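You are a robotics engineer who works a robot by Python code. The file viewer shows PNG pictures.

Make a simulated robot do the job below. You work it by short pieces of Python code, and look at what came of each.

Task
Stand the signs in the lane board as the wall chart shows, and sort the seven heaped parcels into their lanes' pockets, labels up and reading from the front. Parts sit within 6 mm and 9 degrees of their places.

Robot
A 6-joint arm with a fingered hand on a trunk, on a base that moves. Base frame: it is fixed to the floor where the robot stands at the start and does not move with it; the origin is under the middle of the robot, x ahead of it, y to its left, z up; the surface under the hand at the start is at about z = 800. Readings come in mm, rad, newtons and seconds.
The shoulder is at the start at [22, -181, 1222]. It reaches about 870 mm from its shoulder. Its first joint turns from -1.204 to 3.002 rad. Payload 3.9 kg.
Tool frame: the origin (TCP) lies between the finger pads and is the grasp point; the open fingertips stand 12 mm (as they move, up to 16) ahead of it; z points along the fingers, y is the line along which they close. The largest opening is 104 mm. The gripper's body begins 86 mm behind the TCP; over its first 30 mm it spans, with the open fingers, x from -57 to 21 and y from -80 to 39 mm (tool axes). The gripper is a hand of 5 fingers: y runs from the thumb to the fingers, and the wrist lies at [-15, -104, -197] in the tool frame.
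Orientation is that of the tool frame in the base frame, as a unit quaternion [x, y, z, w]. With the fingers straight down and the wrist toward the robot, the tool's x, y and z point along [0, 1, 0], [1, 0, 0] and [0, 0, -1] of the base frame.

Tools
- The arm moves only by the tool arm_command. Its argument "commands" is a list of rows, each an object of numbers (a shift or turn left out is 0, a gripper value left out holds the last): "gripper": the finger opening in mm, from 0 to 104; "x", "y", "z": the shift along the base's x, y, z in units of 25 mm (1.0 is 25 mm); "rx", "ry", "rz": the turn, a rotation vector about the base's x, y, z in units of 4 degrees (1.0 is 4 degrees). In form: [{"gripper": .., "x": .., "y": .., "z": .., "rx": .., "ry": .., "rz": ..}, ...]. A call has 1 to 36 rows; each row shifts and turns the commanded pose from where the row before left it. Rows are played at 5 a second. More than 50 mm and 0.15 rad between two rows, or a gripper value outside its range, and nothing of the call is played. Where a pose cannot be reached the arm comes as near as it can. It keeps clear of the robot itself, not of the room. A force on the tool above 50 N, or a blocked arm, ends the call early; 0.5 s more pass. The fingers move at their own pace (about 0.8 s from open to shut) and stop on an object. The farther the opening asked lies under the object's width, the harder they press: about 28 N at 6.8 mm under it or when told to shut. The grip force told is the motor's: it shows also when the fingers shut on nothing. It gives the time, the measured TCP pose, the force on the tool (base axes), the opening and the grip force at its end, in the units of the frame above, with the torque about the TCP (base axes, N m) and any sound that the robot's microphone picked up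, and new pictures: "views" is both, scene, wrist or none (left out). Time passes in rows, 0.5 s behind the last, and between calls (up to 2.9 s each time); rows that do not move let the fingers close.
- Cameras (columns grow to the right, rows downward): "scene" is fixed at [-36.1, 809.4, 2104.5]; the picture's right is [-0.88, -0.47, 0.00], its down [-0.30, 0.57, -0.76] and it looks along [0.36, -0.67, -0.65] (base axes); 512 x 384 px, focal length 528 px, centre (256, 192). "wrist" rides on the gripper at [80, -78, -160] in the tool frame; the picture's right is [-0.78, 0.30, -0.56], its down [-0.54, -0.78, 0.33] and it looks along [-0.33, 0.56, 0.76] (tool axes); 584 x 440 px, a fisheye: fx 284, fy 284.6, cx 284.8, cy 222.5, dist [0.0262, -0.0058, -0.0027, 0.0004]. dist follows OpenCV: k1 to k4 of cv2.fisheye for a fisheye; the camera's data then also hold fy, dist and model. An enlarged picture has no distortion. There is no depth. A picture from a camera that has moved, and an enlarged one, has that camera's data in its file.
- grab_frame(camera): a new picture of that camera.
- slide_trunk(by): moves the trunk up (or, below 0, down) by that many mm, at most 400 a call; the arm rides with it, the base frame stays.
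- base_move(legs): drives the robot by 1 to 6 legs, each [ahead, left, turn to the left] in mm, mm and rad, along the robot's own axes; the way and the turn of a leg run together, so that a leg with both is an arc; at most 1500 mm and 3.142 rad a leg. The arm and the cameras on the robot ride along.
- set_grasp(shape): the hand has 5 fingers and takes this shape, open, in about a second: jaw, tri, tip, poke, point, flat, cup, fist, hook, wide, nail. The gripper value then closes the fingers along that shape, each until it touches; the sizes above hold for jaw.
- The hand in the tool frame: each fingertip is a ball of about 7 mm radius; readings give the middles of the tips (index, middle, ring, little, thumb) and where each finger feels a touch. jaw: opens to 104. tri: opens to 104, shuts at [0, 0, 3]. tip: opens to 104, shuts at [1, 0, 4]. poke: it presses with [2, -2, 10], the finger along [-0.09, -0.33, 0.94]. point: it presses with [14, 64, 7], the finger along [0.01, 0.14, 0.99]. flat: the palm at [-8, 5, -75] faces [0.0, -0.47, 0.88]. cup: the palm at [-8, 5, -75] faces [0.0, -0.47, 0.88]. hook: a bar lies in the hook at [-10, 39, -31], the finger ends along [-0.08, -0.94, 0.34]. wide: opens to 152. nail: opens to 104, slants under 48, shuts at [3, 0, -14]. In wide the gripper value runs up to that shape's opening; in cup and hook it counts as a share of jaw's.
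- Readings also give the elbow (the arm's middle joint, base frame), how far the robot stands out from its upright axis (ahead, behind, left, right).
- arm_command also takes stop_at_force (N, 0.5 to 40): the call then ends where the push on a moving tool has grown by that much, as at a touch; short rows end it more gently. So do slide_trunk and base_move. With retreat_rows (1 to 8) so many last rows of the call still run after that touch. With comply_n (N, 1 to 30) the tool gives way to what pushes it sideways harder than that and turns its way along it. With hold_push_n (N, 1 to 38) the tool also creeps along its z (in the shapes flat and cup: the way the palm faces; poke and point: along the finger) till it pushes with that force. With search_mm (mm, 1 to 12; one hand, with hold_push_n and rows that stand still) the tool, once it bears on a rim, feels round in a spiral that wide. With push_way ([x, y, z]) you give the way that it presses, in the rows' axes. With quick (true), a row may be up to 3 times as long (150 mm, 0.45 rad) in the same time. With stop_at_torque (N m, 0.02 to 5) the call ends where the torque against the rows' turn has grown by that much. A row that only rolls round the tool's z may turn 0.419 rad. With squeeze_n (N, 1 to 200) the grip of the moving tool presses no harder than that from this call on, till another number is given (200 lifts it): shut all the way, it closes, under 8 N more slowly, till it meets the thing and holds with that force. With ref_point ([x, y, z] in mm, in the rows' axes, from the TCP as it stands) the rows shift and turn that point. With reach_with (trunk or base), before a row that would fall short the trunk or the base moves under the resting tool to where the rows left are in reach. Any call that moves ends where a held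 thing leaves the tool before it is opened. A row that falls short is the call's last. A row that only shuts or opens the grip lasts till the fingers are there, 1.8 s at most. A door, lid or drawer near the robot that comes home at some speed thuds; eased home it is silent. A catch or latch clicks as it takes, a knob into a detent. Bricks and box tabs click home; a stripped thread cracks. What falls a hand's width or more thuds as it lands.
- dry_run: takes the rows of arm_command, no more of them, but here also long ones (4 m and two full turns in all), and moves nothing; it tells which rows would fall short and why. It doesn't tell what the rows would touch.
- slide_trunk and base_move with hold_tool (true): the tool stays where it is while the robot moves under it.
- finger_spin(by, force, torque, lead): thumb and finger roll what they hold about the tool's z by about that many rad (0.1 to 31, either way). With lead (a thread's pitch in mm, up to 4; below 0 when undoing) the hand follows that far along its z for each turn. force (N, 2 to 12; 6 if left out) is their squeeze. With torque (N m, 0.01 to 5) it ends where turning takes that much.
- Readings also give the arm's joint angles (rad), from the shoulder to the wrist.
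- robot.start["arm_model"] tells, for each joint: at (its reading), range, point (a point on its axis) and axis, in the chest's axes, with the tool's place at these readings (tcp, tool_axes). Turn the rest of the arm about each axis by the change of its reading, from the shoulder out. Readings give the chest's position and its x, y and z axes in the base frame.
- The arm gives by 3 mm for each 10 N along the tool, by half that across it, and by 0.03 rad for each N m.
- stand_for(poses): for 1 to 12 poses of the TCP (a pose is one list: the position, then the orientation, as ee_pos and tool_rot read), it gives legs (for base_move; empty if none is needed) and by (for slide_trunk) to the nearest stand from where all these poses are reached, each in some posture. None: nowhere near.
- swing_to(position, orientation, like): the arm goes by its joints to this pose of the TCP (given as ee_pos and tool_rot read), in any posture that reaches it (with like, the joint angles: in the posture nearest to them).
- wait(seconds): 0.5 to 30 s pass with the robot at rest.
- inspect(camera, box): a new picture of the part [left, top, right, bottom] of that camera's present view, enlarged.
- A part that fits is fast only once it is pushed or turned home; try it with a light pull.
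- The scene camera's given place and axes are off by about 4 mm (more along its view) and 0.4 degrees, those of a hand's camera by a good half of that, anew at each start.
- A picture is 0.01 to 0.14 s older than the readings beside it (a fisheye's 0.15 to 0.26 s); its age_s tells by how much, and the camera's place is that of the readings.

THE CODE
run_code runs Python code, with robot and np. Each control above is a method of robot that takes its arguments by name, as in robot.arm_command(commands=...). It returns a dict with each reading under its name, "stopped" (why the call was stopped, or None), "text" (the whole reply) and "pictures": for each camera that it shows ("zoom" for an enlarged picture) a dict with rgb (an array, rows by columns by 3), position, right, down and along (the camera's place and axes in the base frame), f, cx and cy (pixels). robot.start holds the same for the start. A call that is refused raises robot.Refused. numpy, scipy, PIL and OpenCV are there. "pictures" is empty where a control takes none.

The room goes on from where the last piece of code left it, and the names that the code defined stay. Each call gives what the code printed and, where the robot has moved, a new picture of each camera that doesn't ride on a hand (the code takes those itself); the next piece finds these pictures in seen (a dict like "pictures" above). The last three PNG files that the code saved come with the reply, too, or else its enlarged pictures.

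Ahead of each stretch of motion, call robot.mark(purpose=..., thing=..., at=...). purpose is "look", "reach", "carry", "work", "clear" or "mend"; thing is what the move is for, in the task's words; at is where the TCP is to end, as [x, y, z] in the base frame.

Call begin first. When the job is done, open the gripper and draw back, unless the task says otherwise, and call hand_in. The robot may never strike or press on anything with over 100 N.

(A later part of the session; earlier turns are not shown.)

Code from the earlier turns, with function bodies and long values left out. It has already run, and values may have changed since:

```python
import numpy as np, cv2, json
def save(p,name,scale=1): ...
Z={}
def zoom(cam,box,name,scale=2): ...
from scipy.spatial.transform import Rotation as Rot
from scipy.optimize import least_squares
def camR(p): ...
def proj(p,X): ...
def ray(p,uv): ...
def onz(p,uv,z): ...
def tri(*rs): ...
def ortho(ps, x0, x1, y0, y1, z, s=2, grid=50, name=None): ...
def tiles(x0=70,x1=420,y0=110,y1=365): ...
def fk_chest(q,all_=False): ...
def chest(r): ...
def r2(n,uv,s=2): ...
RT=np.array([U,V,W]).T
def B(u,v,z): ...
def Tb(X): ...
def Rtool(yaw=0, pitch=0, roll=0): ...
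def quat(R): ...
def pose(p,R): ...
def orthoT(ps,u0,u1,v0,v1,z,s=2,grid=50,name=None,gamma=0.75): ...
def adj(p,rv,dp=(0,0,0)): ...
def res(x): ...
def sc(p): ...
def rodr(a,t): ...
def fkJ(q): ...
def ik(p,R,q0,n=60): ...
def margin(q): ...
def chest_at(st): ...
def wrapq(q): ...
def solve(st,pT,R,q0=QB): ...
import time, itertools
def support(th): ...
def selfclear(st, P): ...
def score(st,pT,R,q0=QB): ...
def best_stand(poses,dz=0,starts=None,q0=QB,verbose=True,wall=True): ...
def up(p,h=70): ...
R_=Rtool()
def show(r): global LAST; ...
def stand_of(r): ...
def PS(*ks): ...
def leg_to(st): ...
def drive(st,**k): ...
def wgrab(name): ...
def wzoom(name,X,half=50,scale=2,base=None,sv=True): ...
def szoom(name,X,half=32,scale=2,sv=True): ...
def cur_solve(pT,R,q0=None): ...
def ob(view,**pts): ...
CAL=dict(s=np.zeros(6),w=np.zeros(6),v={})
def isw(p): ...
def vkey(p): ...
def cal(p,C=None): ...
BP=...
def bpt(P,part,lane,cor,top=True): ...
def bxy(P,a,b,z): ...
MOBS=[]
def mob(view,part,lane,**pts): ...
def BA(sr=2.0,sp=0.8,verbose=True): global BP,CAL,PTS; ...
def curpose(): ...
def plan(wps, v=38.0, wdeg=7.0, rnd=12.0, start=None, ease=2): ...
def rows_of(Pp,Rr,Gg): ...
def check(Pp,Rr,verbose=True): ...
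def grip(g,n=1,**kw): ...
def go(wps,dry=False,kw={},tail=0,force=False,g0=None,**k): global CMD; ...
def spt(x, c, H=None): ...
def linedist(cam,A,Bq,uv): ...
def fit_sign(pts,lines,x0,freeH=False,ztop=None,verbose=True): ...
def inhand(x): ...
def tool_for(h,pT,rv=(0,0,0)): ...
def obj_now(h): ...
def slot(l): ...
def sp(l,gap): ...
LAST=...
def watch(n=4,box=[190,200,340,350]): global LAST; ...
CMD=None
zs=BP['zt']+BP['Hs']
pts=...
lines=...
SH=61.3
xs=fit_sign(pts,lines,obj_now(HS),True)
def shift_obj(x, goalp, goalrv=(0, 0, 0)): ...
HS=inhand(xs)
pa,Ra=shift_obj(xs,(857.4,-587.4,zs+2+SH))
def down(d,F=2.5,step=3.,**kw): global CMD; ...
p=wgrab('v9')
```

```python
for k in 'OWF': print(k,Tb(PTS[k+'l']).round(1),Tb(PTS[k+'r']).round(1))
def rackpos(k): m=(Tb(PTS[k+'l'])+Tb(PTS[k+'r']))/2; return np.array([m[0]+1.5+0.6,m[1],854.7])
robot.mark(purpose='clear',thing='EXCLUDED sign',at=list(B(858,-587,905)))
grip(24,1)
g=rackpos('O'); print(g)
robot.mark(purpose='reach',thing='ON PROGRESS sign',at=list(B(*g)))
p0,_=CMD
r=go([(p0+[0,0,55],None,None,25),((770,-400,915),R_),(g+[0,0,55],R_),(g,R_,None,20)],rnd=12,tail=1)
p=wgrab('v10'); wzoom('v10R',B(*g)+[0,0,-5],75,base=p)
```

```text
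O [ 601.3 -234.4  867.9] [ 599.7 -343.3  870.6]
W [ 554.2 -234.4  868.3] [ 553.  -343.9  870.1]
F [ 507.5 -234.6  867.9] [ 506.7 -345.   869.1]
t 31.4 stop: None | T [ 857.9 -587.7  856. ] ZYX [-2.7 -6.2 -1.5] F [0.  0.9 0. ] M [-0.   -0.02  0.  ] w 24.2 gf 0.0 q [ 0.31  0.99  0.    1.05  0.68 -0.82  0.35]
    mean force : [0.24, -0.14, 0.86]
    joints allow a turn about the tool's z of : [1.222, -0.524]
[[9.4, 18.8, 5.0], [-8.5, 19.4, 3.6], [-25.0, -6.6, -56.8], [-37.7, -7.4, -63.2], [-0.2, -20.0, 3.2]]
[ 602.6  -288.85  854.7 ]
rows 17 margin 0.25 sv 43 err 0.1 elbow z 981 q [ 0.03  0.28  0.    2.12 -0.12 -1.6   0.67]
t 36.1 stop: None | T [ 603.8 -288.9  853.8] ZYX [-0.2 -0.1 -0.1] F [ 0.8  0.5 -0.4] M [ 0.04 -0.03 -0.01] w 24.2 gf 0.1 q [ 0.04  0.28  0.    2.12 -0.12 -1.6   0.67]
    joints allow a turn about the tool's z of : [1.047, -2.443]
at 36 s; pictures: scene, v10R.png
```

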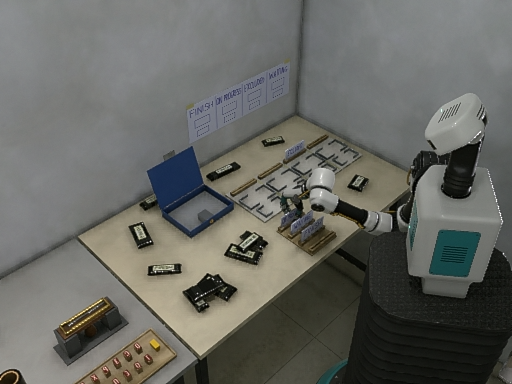

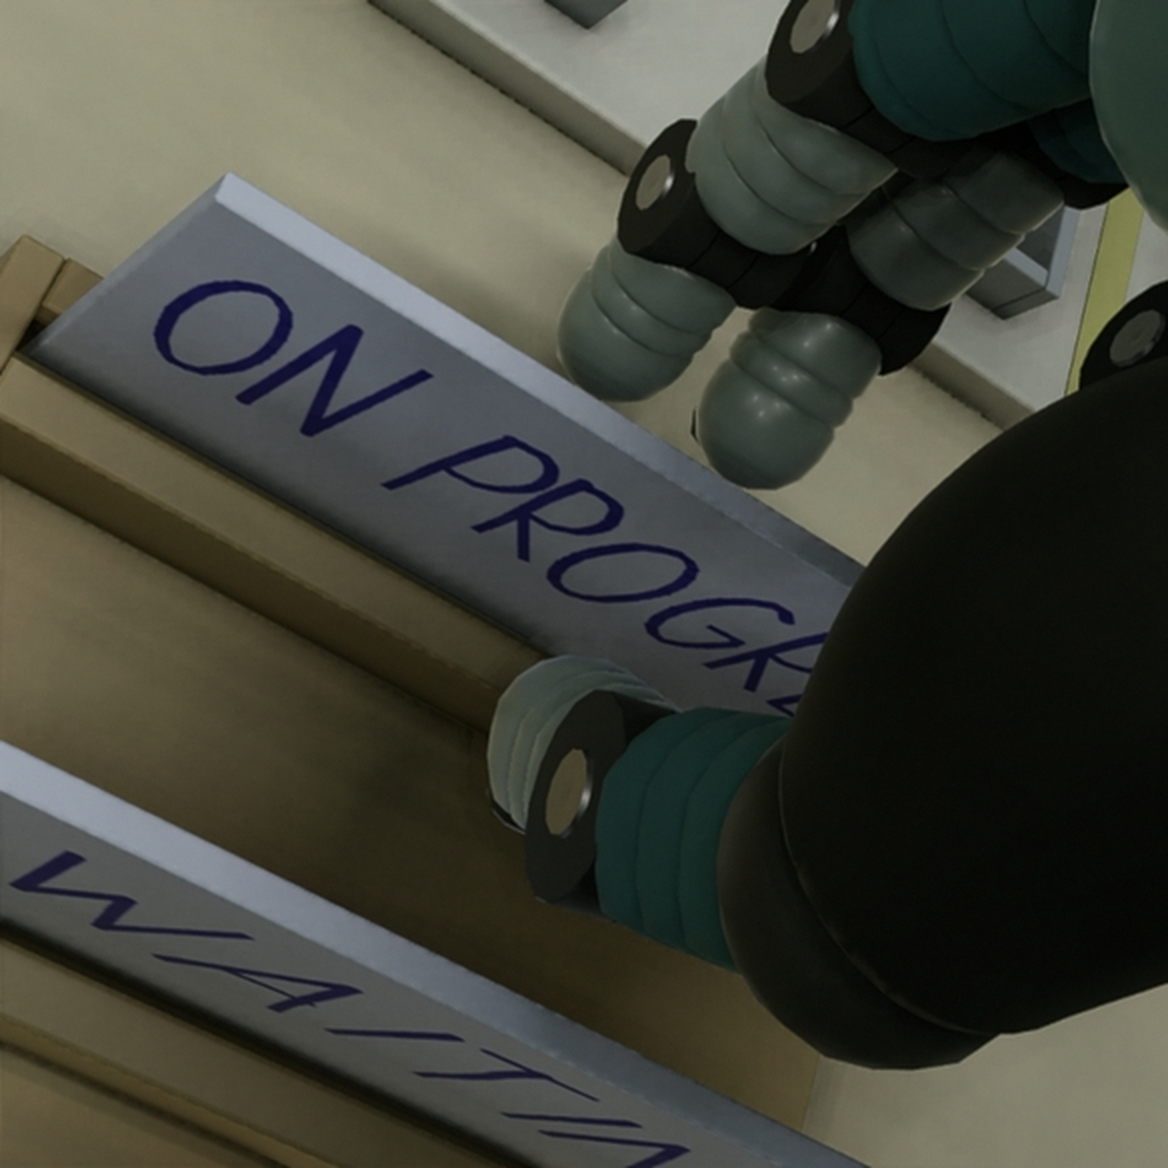

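```python
pc=cal(Z['v10R']); e=[Tb(onz(pc,np.array(uv)/2,868.6)) for uv in [(214,199),(228,172),(840,592),(860,568)]]; print(np.round(e,1))
uc=np.mean([x[0] for x in e]); print(uc,curpose()[0])
if abs(uc+0.8-curpose()[0][0])<2:
    r=grip(0,2,squeeze_n=7)
    robot.mark(purpose='carry',thing='ON PROGRESS sign',at=list(B(857.5,-442,857)))
    p0,_=CMD; s=slot(2)
    r=go([(p0+[0,0,24],None,None,14),(p0+[20,0,55],None),((800,-400,905),None),((s[0],s[1],884),None,None,20)],rnd=6,v=34,tail=1); print(r['fingertips'])
    p=wgrab('v11'); wzoom('v11S',np.array(LAST['ee_pos'])+[0,0,-25],85,base=p); szoom('s11S',np.array(LAST['ee_pos'])+[0,0,-25],32)
```

```text
[[ 601.6 -235.7  868.6]
 [ 604.4 -235.7  868.6]
 [ 601.1 -302.3  868.6]
 [ 604.2 -303.7  868.6]]
602.8245167591784 [ 603.84 -288.95  853.8 ]
t 38.0 stop: None | T [ 604.  -289.   853.7] ZYX [-0.2 -0.1 -0.1] F [-0.3 -0.2  0.5] M [ 0.01 -0.04 -0.04] w 0.0 gf 6.4 q [ 0.04  0.28  0.    2.12 -0.13 -1.6   0.67]
    mean force : [0.24, 0.06, 0.15]
    touch : [[9.5, -0.7, 5.1], [-8.5, -1.5, 3.1], None, None, [-0.3, -4.0, 1.5]]
    joints allow a turn about the tool's z of : [1.047, -2.443]
[[8.8, 3.9, 4.2], [-9.2, 4.6, 2.8], [-24.8, -7.2, -60.6], [-35.9, -6.8, -66.9], [-0.2, -9.4, 3.1]]
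rows 14 margin 0.27 sv 55 err 0.2 elbow z 972 q [ 0.6   0.75  0.    1.12  0.42 -1.16  0.35]
t 41.6 stop: None | T [ 857.1 -441.3  882.7] ZYX [-0.2  0.1 -0.1] F [-0.3 -1.   0.6] M [0.01 0.   0.01] w 0.0 gf 7.5 q [ 0.57  0.75  0.    1.17  0.42 -1.18  0.38]
    touch : [[8.6, -1.8, 3.8], [-10.0, 0.4, 2.6], None, None, [0.0, -3.6, 3.0]]
    joints allow a turn about the tool's z of : [1.222, -0.873]
[[10.2, 3.0, 3.9], [-8.9, 5.5, 3.8], [-25.0, -3.9, -65.1], [-37.0, -5.0, -70.4], [-0.2, -9.4, 3.1]]
at 42 s; pictures: scene, v11S.png, s11S.png
```

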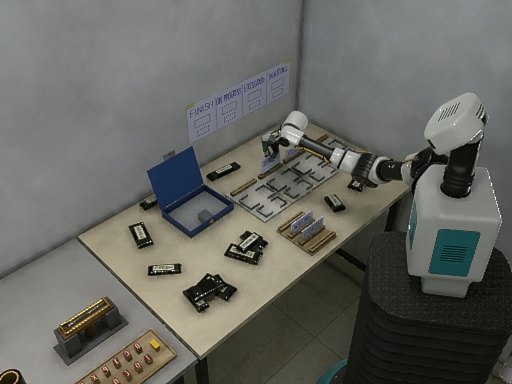

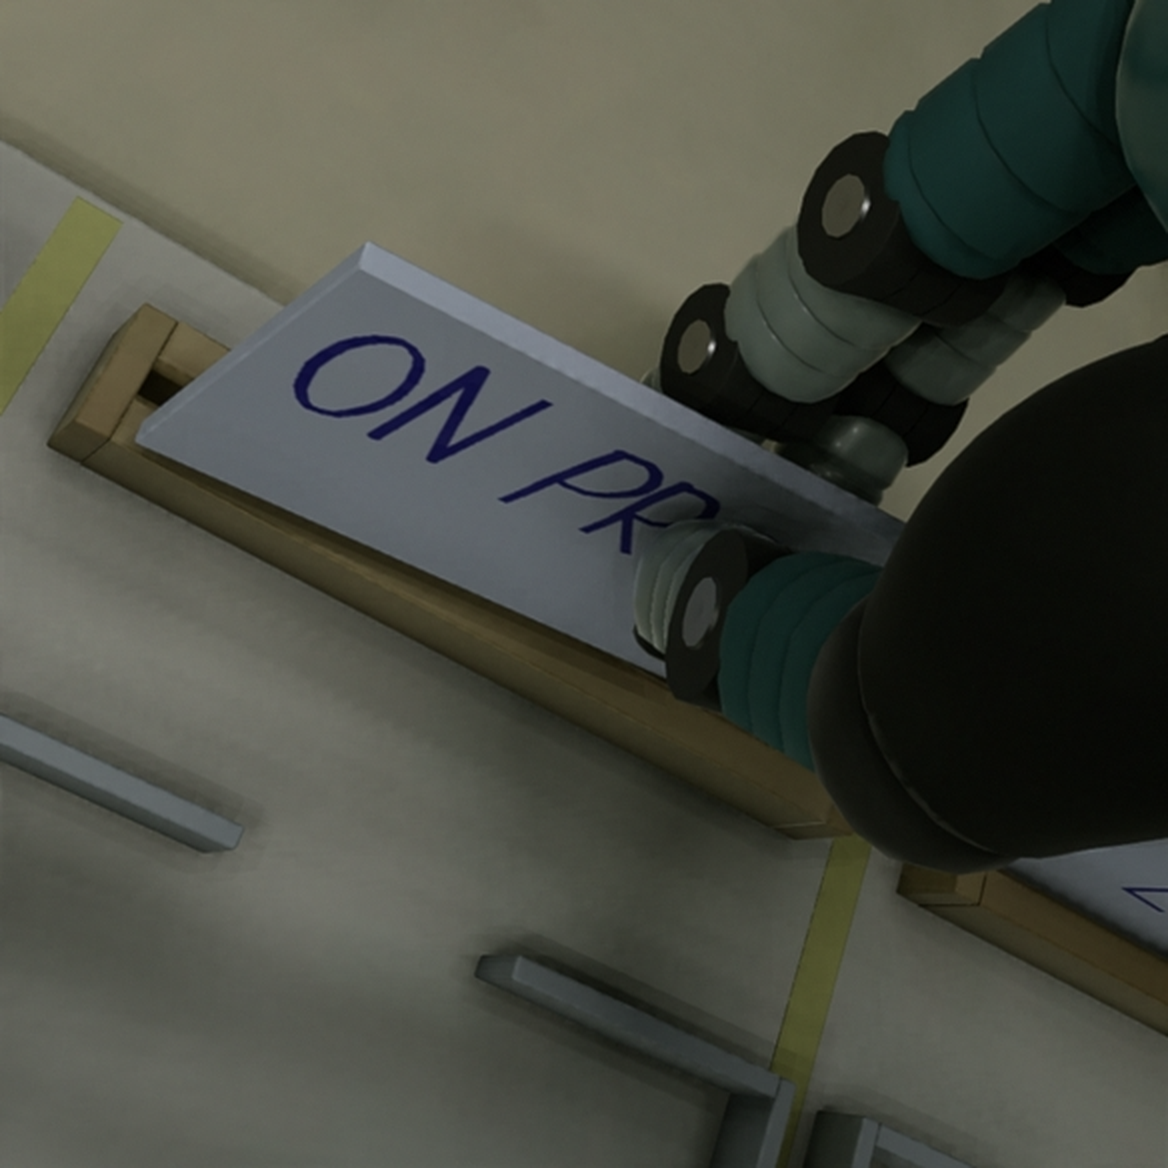

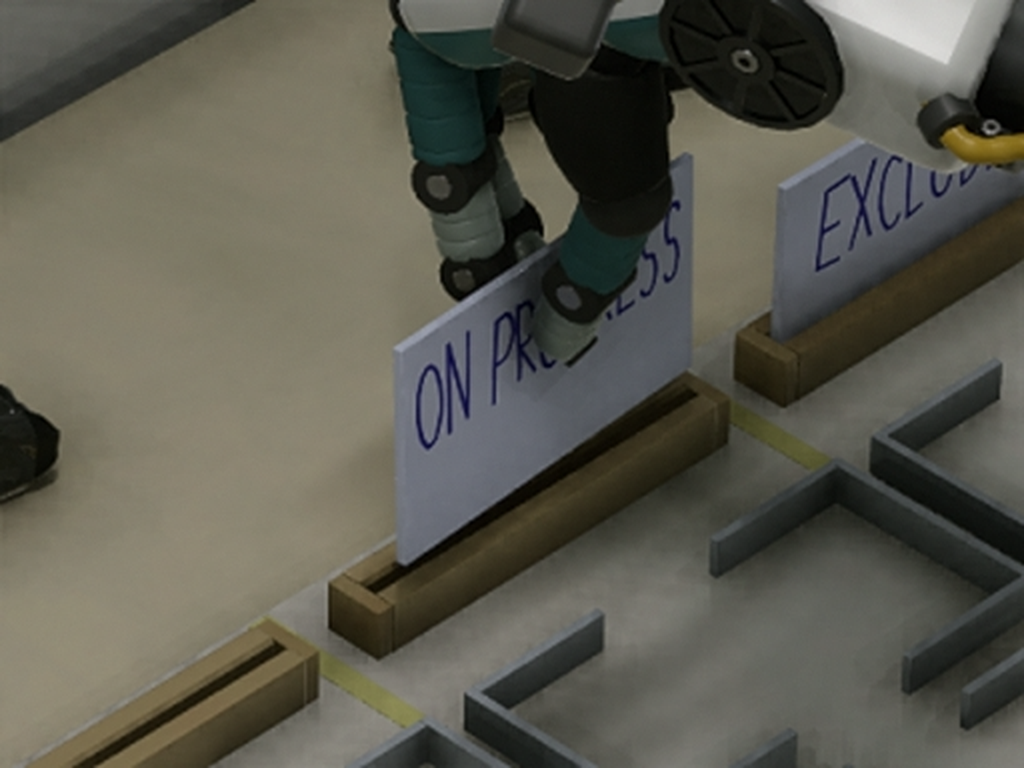

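```python
t0=time.time()
mob('v11S','blk',2,BL=(145,303),FLb=(47,445),FRb=(795,839)); mob('v11S','blk',3,FLb=(897,893)); mob('v11S','big',2,BR=(795,1083)); mob('v11S','big',3,BL=(864,1118))
mob('s11S','blk',2,BL=(329,583),FLb=(380,658),FR=(729,400)); mob('s11S','blk',3,BL=(735,333),FLb=(783,407)); mob('s11S','blk',1,BR=(268,620),FR=(319,653))
BA(verbose=False); print(time.time()-t0,CAL['s'],CAL['w'],CAL['v'][vkey(Z['v11S'])])
zs=BP['zt']+BP['Hs']; print('slot',slot(2))
for uv in [(152,369),(139,395)]: print(Tb(onz(cal(Z['v11S']),np.array(uv)/2,zs)).round(1))
pts=[('v11S','FLT',(359,268)),('v11S','BLT',(368,241)),('v11S','FLB',(136,443)),('v11S','BLB',(142,424)),('s11S','FLT',(402,354)),('s11S','BLT',(393,349)),('s11S','FLB',(405,566)),('s11S','FRT',(693,157)),('s11S','FRB',(693,367))]
lines=[('v11S','BLT','BRT',(903,522)),('v11S','BLT','BRT',(640,382)),('v11S','FLB','FRB',(665,679))]
xs=fit_sign(pts,lines,np.r_[curpose()[0]+[0,0,14],0,0,0],True); HS=inhand(xs)
for c in ('CLB','CRB'): print(c,Tb(spt(xs,c)).round(1))
```

```text
7.660019874572754 [-0.59  1.99 -1.03 -1.25 -1.52 -1.3 ] [ 0.04 -3.    1.35 -1.1   0.1   0.1 ] [ 0.77 -0.83  0.59  0.52  0.58 -0.36]
slot [ 857.52 -442.85  823.76]
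[ 859.2 -385.8  823.8]
[ 855.4 -386.   823.8]
sign [ 855.37 -443.19  896.54    1.51    3.54    4.97   61.18] res [-0.4  0.   0.4 -0.1 -0.9  0.8  1.2 -1.1  0.2  0.2  0.1  0.3  0.4  0.1 -0.1  0.5 -0.2  0.2  0.5 -0.4 -0.1 -0.   0.5] tips [ 6.8  7.6 -6.5]
CLB [ 846.8 -386.6  837. ]
CRB [ 856.3 -496.9  833.8]
at 42 s; pictures: none, as the robot has not moved
```

```python
pa,Ra=shift_obj(xs,(857.3,-443.0,zs+2.5+SH)); print(pa,CMD[0])
r=go([(pa+[0,0,3],Ra),(pa,Ra)],v=14,wdeg=3,rnd=2,tail=1)
p=wgrab('v12'); wzoom('v12S',np.array(LAST['ee_pos'])+[0,0,-25],85,base=p); szoom('s12S',np.array(LAST['ee_pos'])+[0,0,-25],32)
```

```text
[ 860.78 -442.88  875.11] [ 857.85 -442.51  884.  ]
rows 4 margin 0.84 sv 66 err 0.1 elbow z 1016 q [ 0.55  0.72  0.    1.16  0.29 -1.12  0.49]
t 42.9 stop: None | T [ 859.5 -443.8  873.8] ZYX [-5.  -3.6 -1.4] F [-0.4  0.1 -0.1] M [ 0.06 -0.02  0.01] w 0.0 gf 6.3 q [ 0.53  0.72  0.    1.19  0.29 -1.13  0.5 ]
    touch : [[8.7, -2.3, 3.8], [-10.3, -0.5, 2.8], None, None, [-0.7, -4.1, 3.4]]
    joints allow a turn about the tool's z of : [1.222, -1.047]
at 43 s; pictures: scene, v12S.png, s12S.png
```

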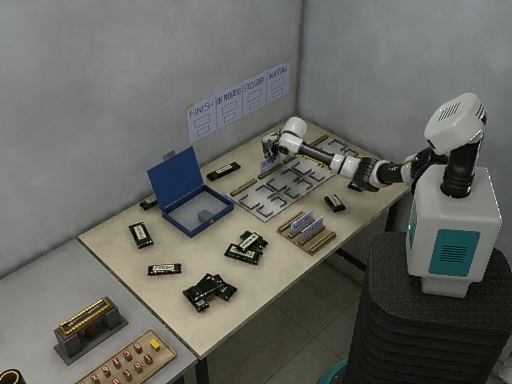

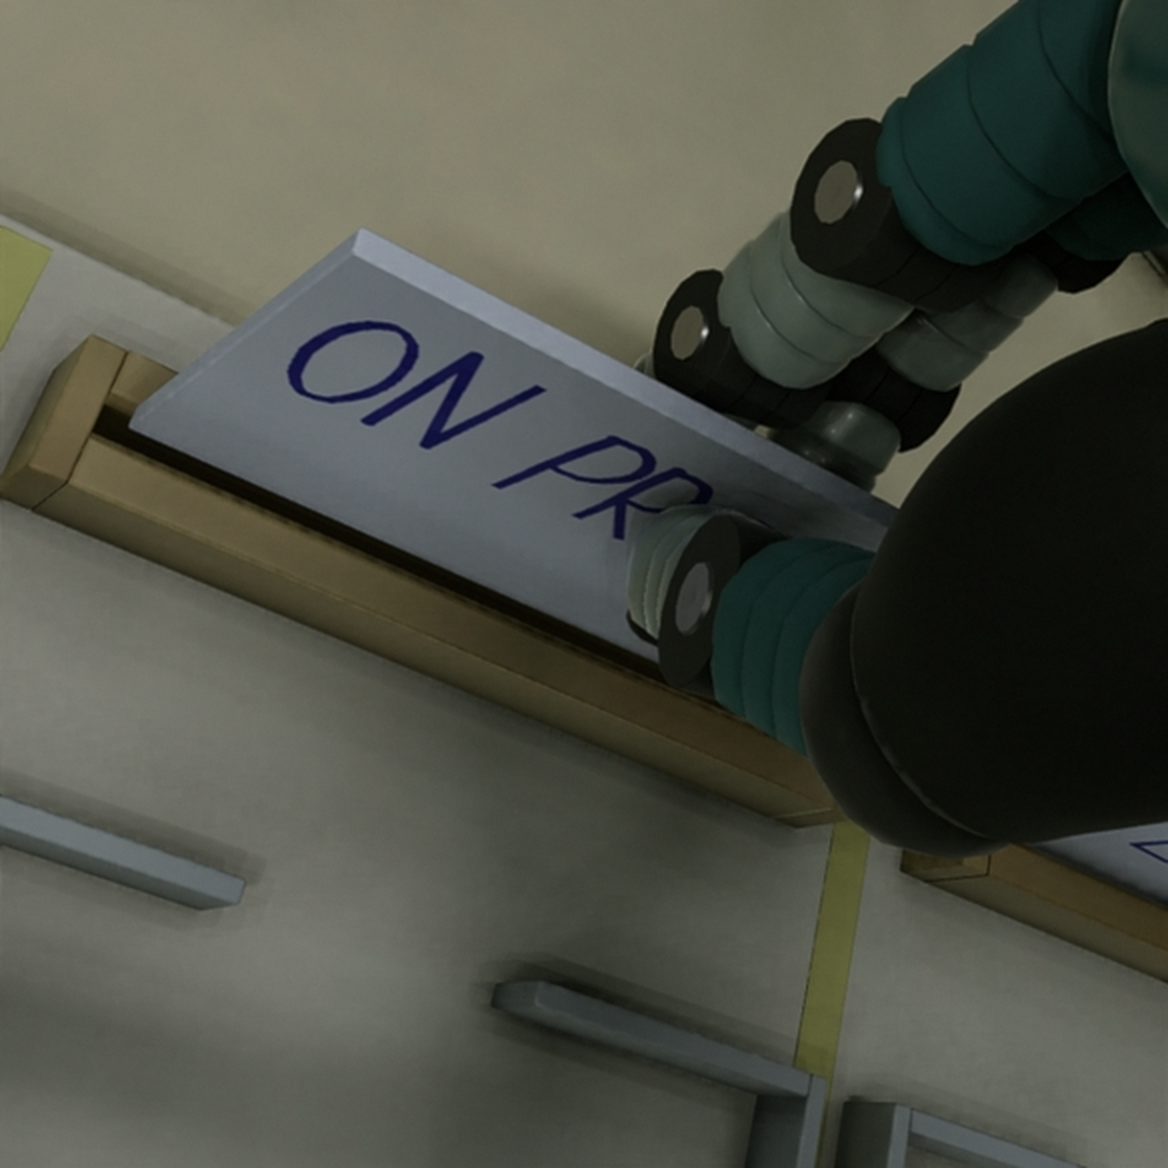

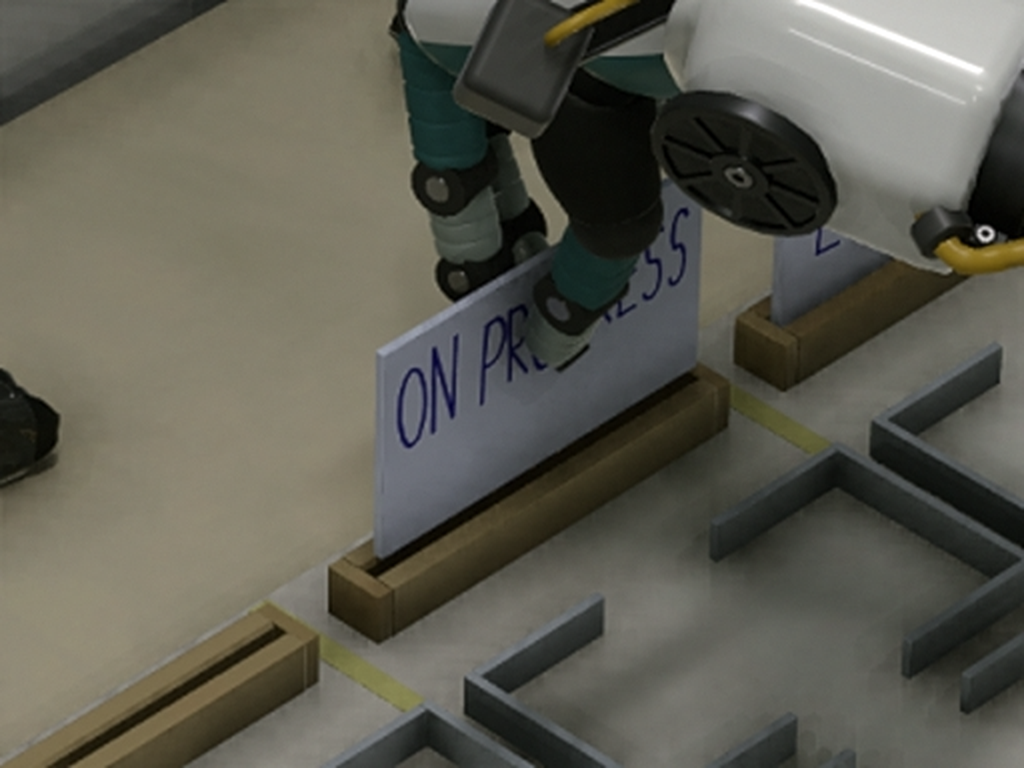

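```python
def viewfix(view):
    # per-view pose correction from board points only, the rest held fixed
    k=vkey(Z[view]); ms=[m for m in MOBS if isw(Z[m[0]]) and vkey(Z[m[0]])==k]
    def f(d):
        CAL['v'][k]=d; return np.r_[np.concatenate([(proj(cal(Z[m[0]]),bpt(BP,*m[1]))-m[2])/0.8 for m in ms]),d[:3]/2,d[3:]/.9]
    s=least_squares(f,np.zeros(6)); CAL['v'][k]=s.x; print('view',s.x,'res',np.round(s.fun[:-6],1))
mob('v12S','blk',2,BL=(91,335),FL=(26,467),FRb=(798,828)); mob('v12S','blk',3,FLb=(901,870)); mob('v12S','big',2,BR=(825,1078)); mob('v12S','big',3,BL=(895,1104)); viewfix('v12S')
for uv in [(104,404),(92,431),(658,681)]: print(Tb(onz(cal(Z['v12S']),np.array(uv)/2,zs)).round(1))
pts=[('v12S','FLT',(352,254)),('v12S','BLT',(360,227)),('v12S','FLB',(129,428)),('v12S','BLB',(135,409)),('s12S','FLT',(385,356)),('s12S','BLT',(376,351)),('s12S','FLB',(383,560)),('s12S','FRB',(696,368))]
lines=[('v12S','BLT','BRT',(897,508)),('v12S','BLT','BRT',(632,367)),('v12S','FLB','FRB',(657,664))]
xs=fit_sign(pts,lines,obj_now(HS),True); print('pred',obj_now(HS))
for c in ('CLB','CRB'): print(c,Tb(spt(xs,c)).round(1))
```

```text
view [-0.5  -1.42 -1.51  1.2  -0.1   1.19] res [-0.5 -0.2  0.7 -0.7 -0.7 -0.4  0.9  0.7 -0.3  0.8  0.1 -0.4]
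[ 859.1 -385.7  823.8]
[ 855.6 -385.8  823.8]
[ 855.4 -467.8  823.8]
sign [ 857.23 -443.91  889.45   -0.12   -0.29   -0.01   61.95] res [-0.6  0.   0.8 -0.1 -1.   0.9  1.1 -0.9 -0.1  0.1 -0.1  0.  -0.2 -0.1 -0.4 -0.3  0.3 -0.6 -0.2  0.1 -0.2] tips [ 6.3  7.1 -7. ]
pred [ 856.82 -445.11  887.54   -0.01   -0.05    0.12]
CLB [ 857.5 -388.7  828. ]
CRB [ 857.5 -499.4  828.3]
at 43 s; pictures: none, as the robot has not moved
```

```python
def insert(du,dv,d,F=2.5,first=2.):
    global CMD
    a=RT@np.array([du,dv,-first])/25; n=int(np.ceil((d-first)/3))
    r=show(robot.arm_command(commands=[dict(x=float(a[0]),y=float(a[1]),z=float(a[2]))]+[dict(z=-(d-first)/n/25)]*n,stop_at_force=F))
    CMD=None if (r['stopped'] or CMD is None) else (CMD[0]+[du,dv,-d],CMD[1]); return r
HS=inhand(xs)
r=insert(-0.15,1.0,19.0,first=1.5)
print(obj_now(HS), 'bottom',obj_now(HS)[2]-SH)
p=wgrab('v9'); wzoom('v9S',np.array(LAST['ee_pos'])+[0,0,-25],85,base=p,scale=1); szoom('s9S',np.array(LAST['ee_pos'])+[0,0,-25],32,scale=1)
```

```text
t 44.7 stop: None | T [ 862.3 -441.8  855.6] ZYX [-5.  -3.6 -1.4] F [-0.3  0.9  1. ] M [ 0.   -0.01 -0.01] w 0.0 gf 7.3 q [ 0.54  0.7   0.    1.13  0.27 -1.08  0.49]
    touch : [[8.7, -2.2, 4.4], [-10.8, -0.4, 3.7], None, None, [1.5, -4.0, 2.6]]
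    joints allow a turn about the tool's z of : [1.047, -0.873]
[ 859.95 -441.91  871.25   -0.12   -0.29   -0.01] bottom 809.9543776424887
at 45 s; pictures: scene, v9S.png, s9S.png
```

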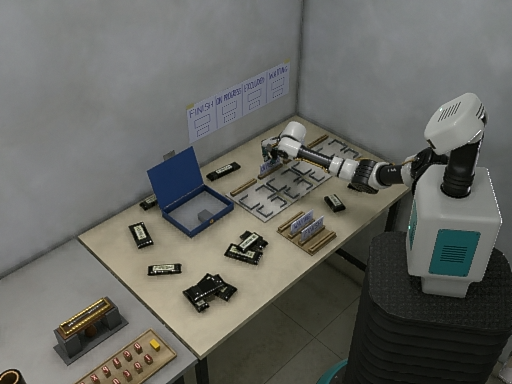

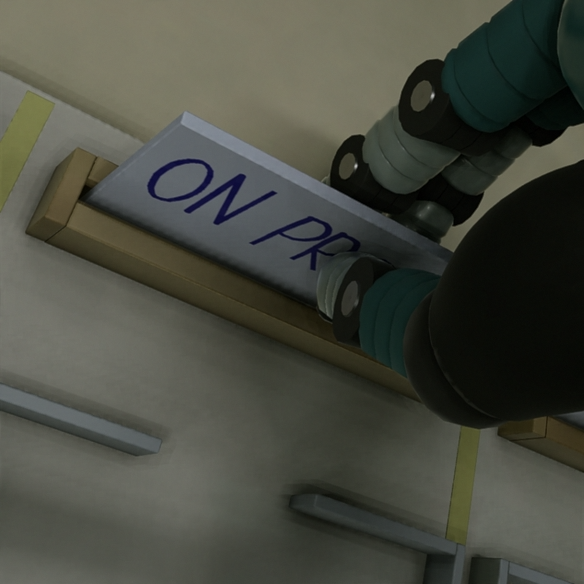

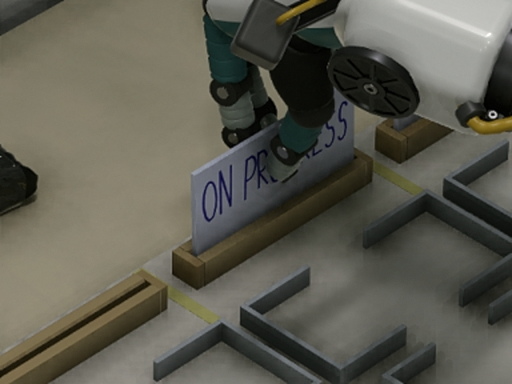

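```python
robot.mark(purpose='clear',thing='ON PROGRESS sign',at=list(B(860,-442,905)))
grip(20,1)
p0,_=CMD
g=rackpos('F'); print(g)
go([(p0+[0,0,55],None,None,25),((740,-340,915),R_),(g+[0,0,55],R_),(g,R_,None,20),(g+[0,0,72],R_)],dry=True)
s=slot(1)
go([(p0+[0,0,55],None,None,25),((s[0],s[1],905),R_),((s[0],s[1],856),R_)],dry=True)
```

```text
t 46.2 stop: None | T [ 861.4 -443.2  855.4] ZYX [-5.  -3.6 -1.4] F [ 0.7  0.5 -0.3] M [ 0.    0.03 -0.01] w 22.0 gf 0.1 q [ 0.53  0.7   0.    1.13  0.27 -1.08  0.49]
    mean force : [-0.09, 0.08, 0.48]
    joints allow a turn about the tool's z of : [1.047, -0.873]
[[9.1, 17.1, 4.2], [-8.9, 17.2, 4.2], [-25.2, -7.1, -57.0], [-36.1, -7.5, -62.2], [-0.1, -17.9, 2.7]]
[ 509.06 -289.81  854.7 ]
rows 19 margin 0.03 sv 43 err 0.2 elbow z 969 q [ 0.04  0.01  0.    2.48 -0.37 -1.9   0.41]
would fall short: row 15, 16, 17 (row 15: the arm would meet the robot's body; short by 16.0 mm and 0.0 rad; another posture of the arm reaches the last pose; with reach_with the robot looks for a place from which the rows are in reach)
fingertips at the last pose, as now bent (base frame): [[417.0, -426.0, 922.0], [412.0, -443.0, 922.0], [384.0, -451.0, 983.0], [380.0, -462.0, 988.0], [381.0, -424.0, 923.0]]
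rows 9 margin 0.73 sv 72 err 0.2 elbow z 1011 q [ 0.76  0.42  0.    0.99  0.06 -1.15  0.43]
every row is in reach
fingertips at the last pose, as now bent (base frame): [[748.0, -538.0, 851.0], [742.0, -556.0, 851.0], [714.0, -564.0, 912.0], [710.0, -575.0, 917.0], [712.0, -536.0, 852.0]]
at 46 s; pictures: scene
```

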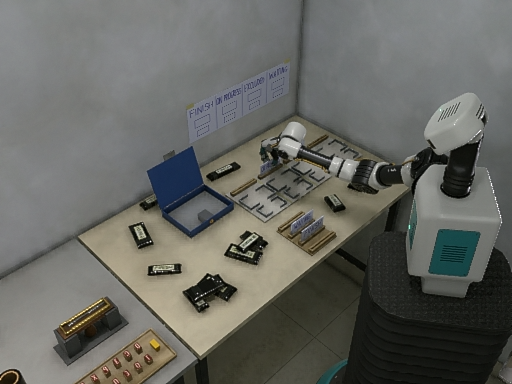

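```python
for roll in (-12,12,18,-18):
    Rr_=Rtool(0,0,roll); print(roll,Tb(Rr_@np.array([-15,-104,-197.])))
    go([(p0+[0,0,55],None,None,25),((740,-340,915),R_),(g+[0,0,55],Rr_),(g,Rr_,None,20),(g+[0,0,72],Rr_),((700,-295,925),Rr_),((s[0],s[1],890),Rr_),((s[0],s[1],856),Rr_)],dry=True,rnd=3)
```

```text
-12 [-104.     26.29  195.81]
rows 29 margin 0.12 sv 54 err 0.2 elbow z 942 q [ 0.83  0.34  0.    0.87 -0.2  -1.16  0.41]
would fall short: row 13, 14, 15, 16, 17 (row 13: the arm would meet the robot's body; short by 12.0 mm and 0.017 rad; another posture of the arm reaches the last pose; with reach_with the robot looks for a place from which the rows are in reach)
fingertips at the last pose, as now bent (base frame): [[747.0, -540.0, 849.0], [742.0, -557.0, 853.0], [718.0, -552.0, 916.0], [714.0, -562.0, 924.0], [711.0, -537.0, 852.0]]
12 [-104.    -55.63  189.58]
rows 29 margin -0.07 sv 22 err 0.2 elbow z 975 q [ 0.69  0.51  0.    1.07  0.32 -1.1   0.47]
would fall short: row 13, 18 (row 13: joint 3 at its end (1 is at the shoulder); short by 18.0 mm and 0.017 rad; another posture of the arm reaches the last pose; with reach_with the robot looks for a place from which the rows are in reach)
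fingertips at the last pose, as now bent (base frame): [[748.0, -538.0, 853.0], [742.0, -555.0, 849.0], [711.0, -575.0, 906.0], [706.0, -587.0, 908.0], [711.0, -536.0, 852.0]]
18 [-104.    -75.14  182.72]
rows 29 margin -0.15 sv 0 err 44.8 elbow z 977 q [-1.3   2.55  0.    1.18  2.22  0.15  1.07]
would fall short: row 13, 18, 25, 26, 27, 28, 29 (row 13: joint 3 at its end (1 is at the shoulder); short by 24.0 mm and 0.035 rad; another posture of the arm reaches the last pose; with reach_with the robot looks for a place from which the rows are in reach)
fingertips at the last pose, as now bent (base frame): [[748.0, -538.0, 854.0], [742.0, -554.0, 849.0], [709.0, -580.0, 902.0], [704.0, -592.0, 903.0], [712.0, -536.0, 852.0]]
-18 [-104.     46.61  191.99]
rows 29 margin 0.15 sv 59 err 0.2 elbow z 942 q [ 0.87  0.3   0.    0.79 -0.33 -1.15  0.41]
would fall short: row 13, 14, 15, 16, 17 (row 13: the arm would meet the robot's body; short by 25.0 mm and 0.035 rad; another posture of the arm reaches the last pose; with reach_with the robot looks for a place from which the rows are in reach)
fingertips at the last pose, as now bent (base frame): [[747.0, -540.0, 849.0], [742.0, -557.0, 854.0], [720.0, -546.0, 917.0], [716.0, -555.0, 926.0], [711.0, -538.0, 852.0]]
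at 46 s; pictures: scene
```

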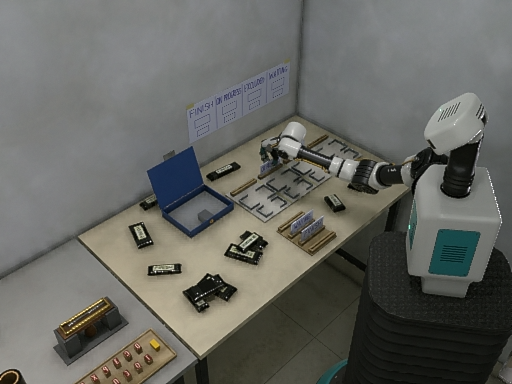

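```python
g=rackpos('W')+[0.8,-0.6,0]; print(g)
robot.mark(purpose='reach',thing='WAITING sign',at=list(B(*g)))
go([(p0+[0,0,55],None,None,25),((740,-340,915),R_),(g+[0,0,55],R_),(g,R_,None,20),(g+[0,0,25],R_),(g+[15,0,45],R_)],dry=True,rnd=3)
r=go([(p0+[0,0,55],None,None,25),((740,-340,915),R_),(g+[0,0,55],R_),(g,R_,None,20)],tail=1)
if r: p=wgrab('v10'); wzoom('v13R',B(*g)+[0,0,-5],75,base=p)
```

```text
[ 556.39 -289.85  854.7 ]
rows 17 margin 0.17 sv 46 err 0.2 elbow z 966 q [ 0.05  0.25  0.    2.29 -0.15 -1.78  0.63]
every row is in reach
fingertips at the last pose, as now bent (base frame): [[477.0, -445.0, 894.0], [471.0, -462.0, 894.0], [444.0, -470.0, 955.0], [439.0, -481.0, 960.0], [441.0, -443.0, 895.0]]
rows 16 margin 0.18 sv 47 err 0.2 elbow z 971 q [-0.06  0.18  0.    2.25 -0.22 -1.62  0.63]
t 50.7 stop: None | T [ 556.1 -290.2  854.1] ZYX [-0.2 -0.2  0. ] F [ 0.6 -0.  -0.3] M [ 0.02 -0.04  0.01] w 22.0 gf 0.2 q [-0.07  0.18  0.    2.25 -0.22 -1.62  0.63]
    joints allow a turn about the tool's z of : [1.047, -2.443]
at 51 s; pictures: scene, v13R.png
```

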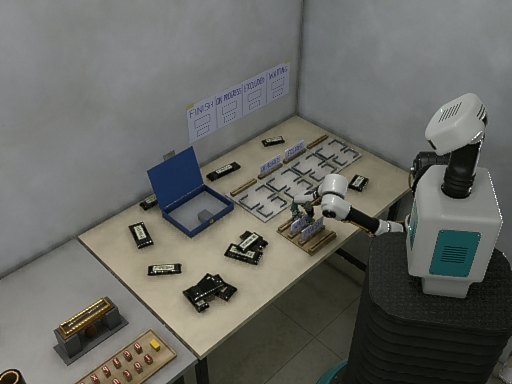

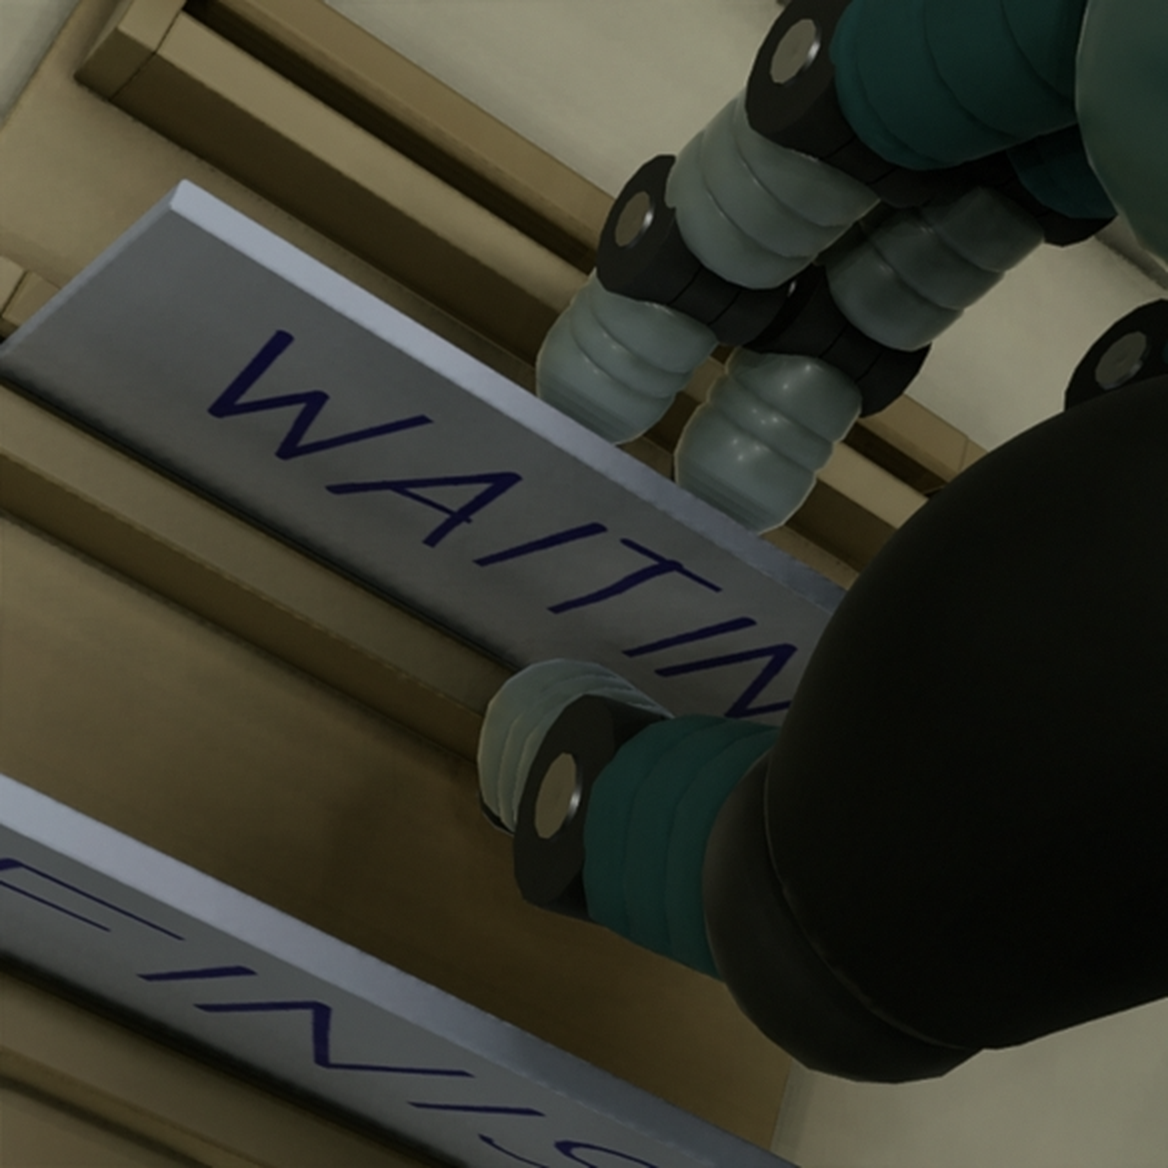

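```python
s=slot(4); Rs4=Rtool(-4,4,0)
for st in [(110,-380,36,0),(120,-350,30,0),(130,-380,30,0),(100,-340,36,0)]:
    q,e,P,sv=solve(st,(s[0]+2,s[1],857),Rs4); print(st,q,round(e,1),round(sv),P[2:].round(0).tolist())
r=grip(0,2,squeeze_n=7)
robot.mark(purpose='carry',thing='WAITING sign',at=list(B(s[0],s[1],857)))
p0,_=CMD
r=go([(p0+[0,0,24],None,None,14),(p0+[20,0,55],None),((690,-350,910),None),((720,-420,905),None)],rnd=6,v=34)
```

```text
(110, -380, 36, 0) [-0.04  1.19  0.    1.22  0.87 -0.71  0.57] 0.0 36 [[429.0, -746.0, 1097.0], [526.0, -745.0, 1068.0], [741.0, -739.0, 1046.0], [777.0, -742.0, 1005.0]]
(120, -350, 30, 0) [ 0.26  1.02  0.    1.13  0.79 -0.85  0.3 ] 0.0 48 [[428.0, -700.0, 1058.0], [527.0, -710.0, 1040.0], [741.0, -739.0, 1046.0], [777.0, -742.0, 1005.0]]
(130, -380, 30, 0) [ 0.18  1.02  0.    1.27  0.72 -0.88  0.44] 0.1 52 [[426.0, -738.0, 1054.0], [526.0, -737.0, 1035.0], [741.0, -739.0, 1046.0], [777.0, -742.0, 1005.0]]
(100, -340, 36, 0) [ 0.1   1.16  0.    1.04  0.99 -0.72  0.31] 0.1 34 [[432.0, -692.0, 1092.0], [529.0, -707.0, 1066.0], [741.0, -739.0, 1046.0], [777.0, -742.0, 1005.0]]
t 52.6 stop: None | T [ 556.2 -290.4  854.5] ZYX [-0.2 -0.2  0. ] F [-0.8  0.3  0. ] M [-0.02  0.    0.  ] w 1.7 gf 7.4 q [-0.07  0.18  0.    2.25 -0.22 -1.62  0.63]
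    mean force : [0.18, 0.08, 0.07]
    touch : [[9.2, 1.3, 4.0], [-7.6, 1.5, 4.6], None, None, [0.0, -2.3, 1.5]]
    joints allow a turn about the tool's z of : [1.047, -2.443]
[[8.6, 5.7, 4.5], [-8.2, 5.9, 4.0], [-25.1, -6.3, -61.8], [-35.8, -7.1, -67.6], [-0.6, -8.0, 2.2]]
rows 11 margin 0.22 sv 13 err 0.1 elbow z 1005 q [-0.21  1.28  0.    1.92  0.62 -1.1   1.16]
t 55.4 stop: None | T [ 713.3 -412.3  905.8] ZYX [-0.2 -0.2  0.1] F [0.5 0.1 0.1] M [-0.01  0.02  0.  ] w 1.9 gf 7.2 q [-0.28  1.36  0.    1.97  0.61 -1.07  1.26]
    touch : [[8.9, 1.3, 2.9], [-8.6, 1.2, 3.3], None, None, [-1.2, -2.2, 2.8]]
    out of reach, approached as far as the arm can : row 11 (row 11: the arm can't take that pose from this posture; short by 6.0 mm and 0.0 rad)
    joints allow a turn about the tool's z of : [1.047, 0.0]
at 55 s; pictures: scene
```

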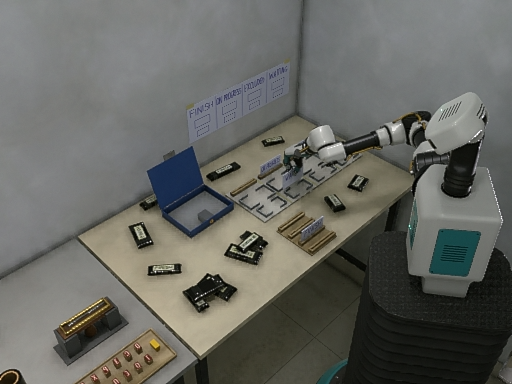

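```python
print(LAST['stands out'],Tb(LAST['elbow']))
st=(130,-370,28,0); a=np.array(stand_of(LAST)); p0,Rc_=curpose(); q=np.array(LAST['joint angles'])
for t in np.linspace(0,1,5):
    q,e,P,sv=solve(tuple(a+(np.array(st)-a)*t),p0,Rc_,q); print(q,round(e,1),round(sv),P[2].round(0),selfclear(tuple(a+(np.array(st)-a)*t),P).round())
r=drive(st,hold_tool=True); CMD=None
```

```text
[472.0, 320.0, 284.0, 580.0] [ 386.09 -644.12 1148.5 ]
[-0.3   1.36  0.    1.96  0.63 -1.05  1.25] 20.4 3 [ 385. -637. 1148.] 353.0
[ 0.04  0.91  0.    1.98  0.43 -1.4   0.91] 0.0 43 [ 370. -613. 1018.] 274.0
[ 0.19  0.62  0.    1.99  0.24 -1.57  0.72] 0.0 59 [ 372. -574.  960.] 209.0
[ 0.28  0.38  0.    1.98  0.05 -1.65  0.57] 0.1 71 [ 373. -536.  930.] 143.0
[ 0.34  0.16  0.    1.96 -0.13 -1.68  0.44] 0.1 80 [ 370. -503.  919.] 83.0
t 58.9 stop: None | T [ 714.7 -415.6  905.6] ZYX [-0.4  0.1 -0.2] F [ 0.2  0.2 -0.1] M [0.03 0.02 0.  ] w 0.2 gf 7.0 q [ 0.36  0.13  0.    1.94 -0.17 -1.68  0.41]
    touch : [[8.4, 0.9, 3.4], [-7.9, 0.4, 4.2], None, None, [-0.3, -2.2, 3.6]]
stand [ 130.3 -372.3   27.7    1.7] want (130, -370, 28, 0)
at 59 s; pictures: scene
```

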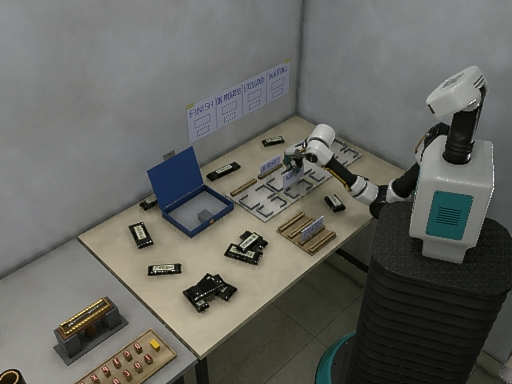

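```python
p=wgrab('v14'); wzoom('v14S',np.array(LAST['ee_pos'])+[0,0,-25],85,base=p); szoom('s14S',np.array(LAST['ee_pos'])+[0,0,-25],32)
```

```text
at 59 s; pictures: v14S.png, s14S.png
```

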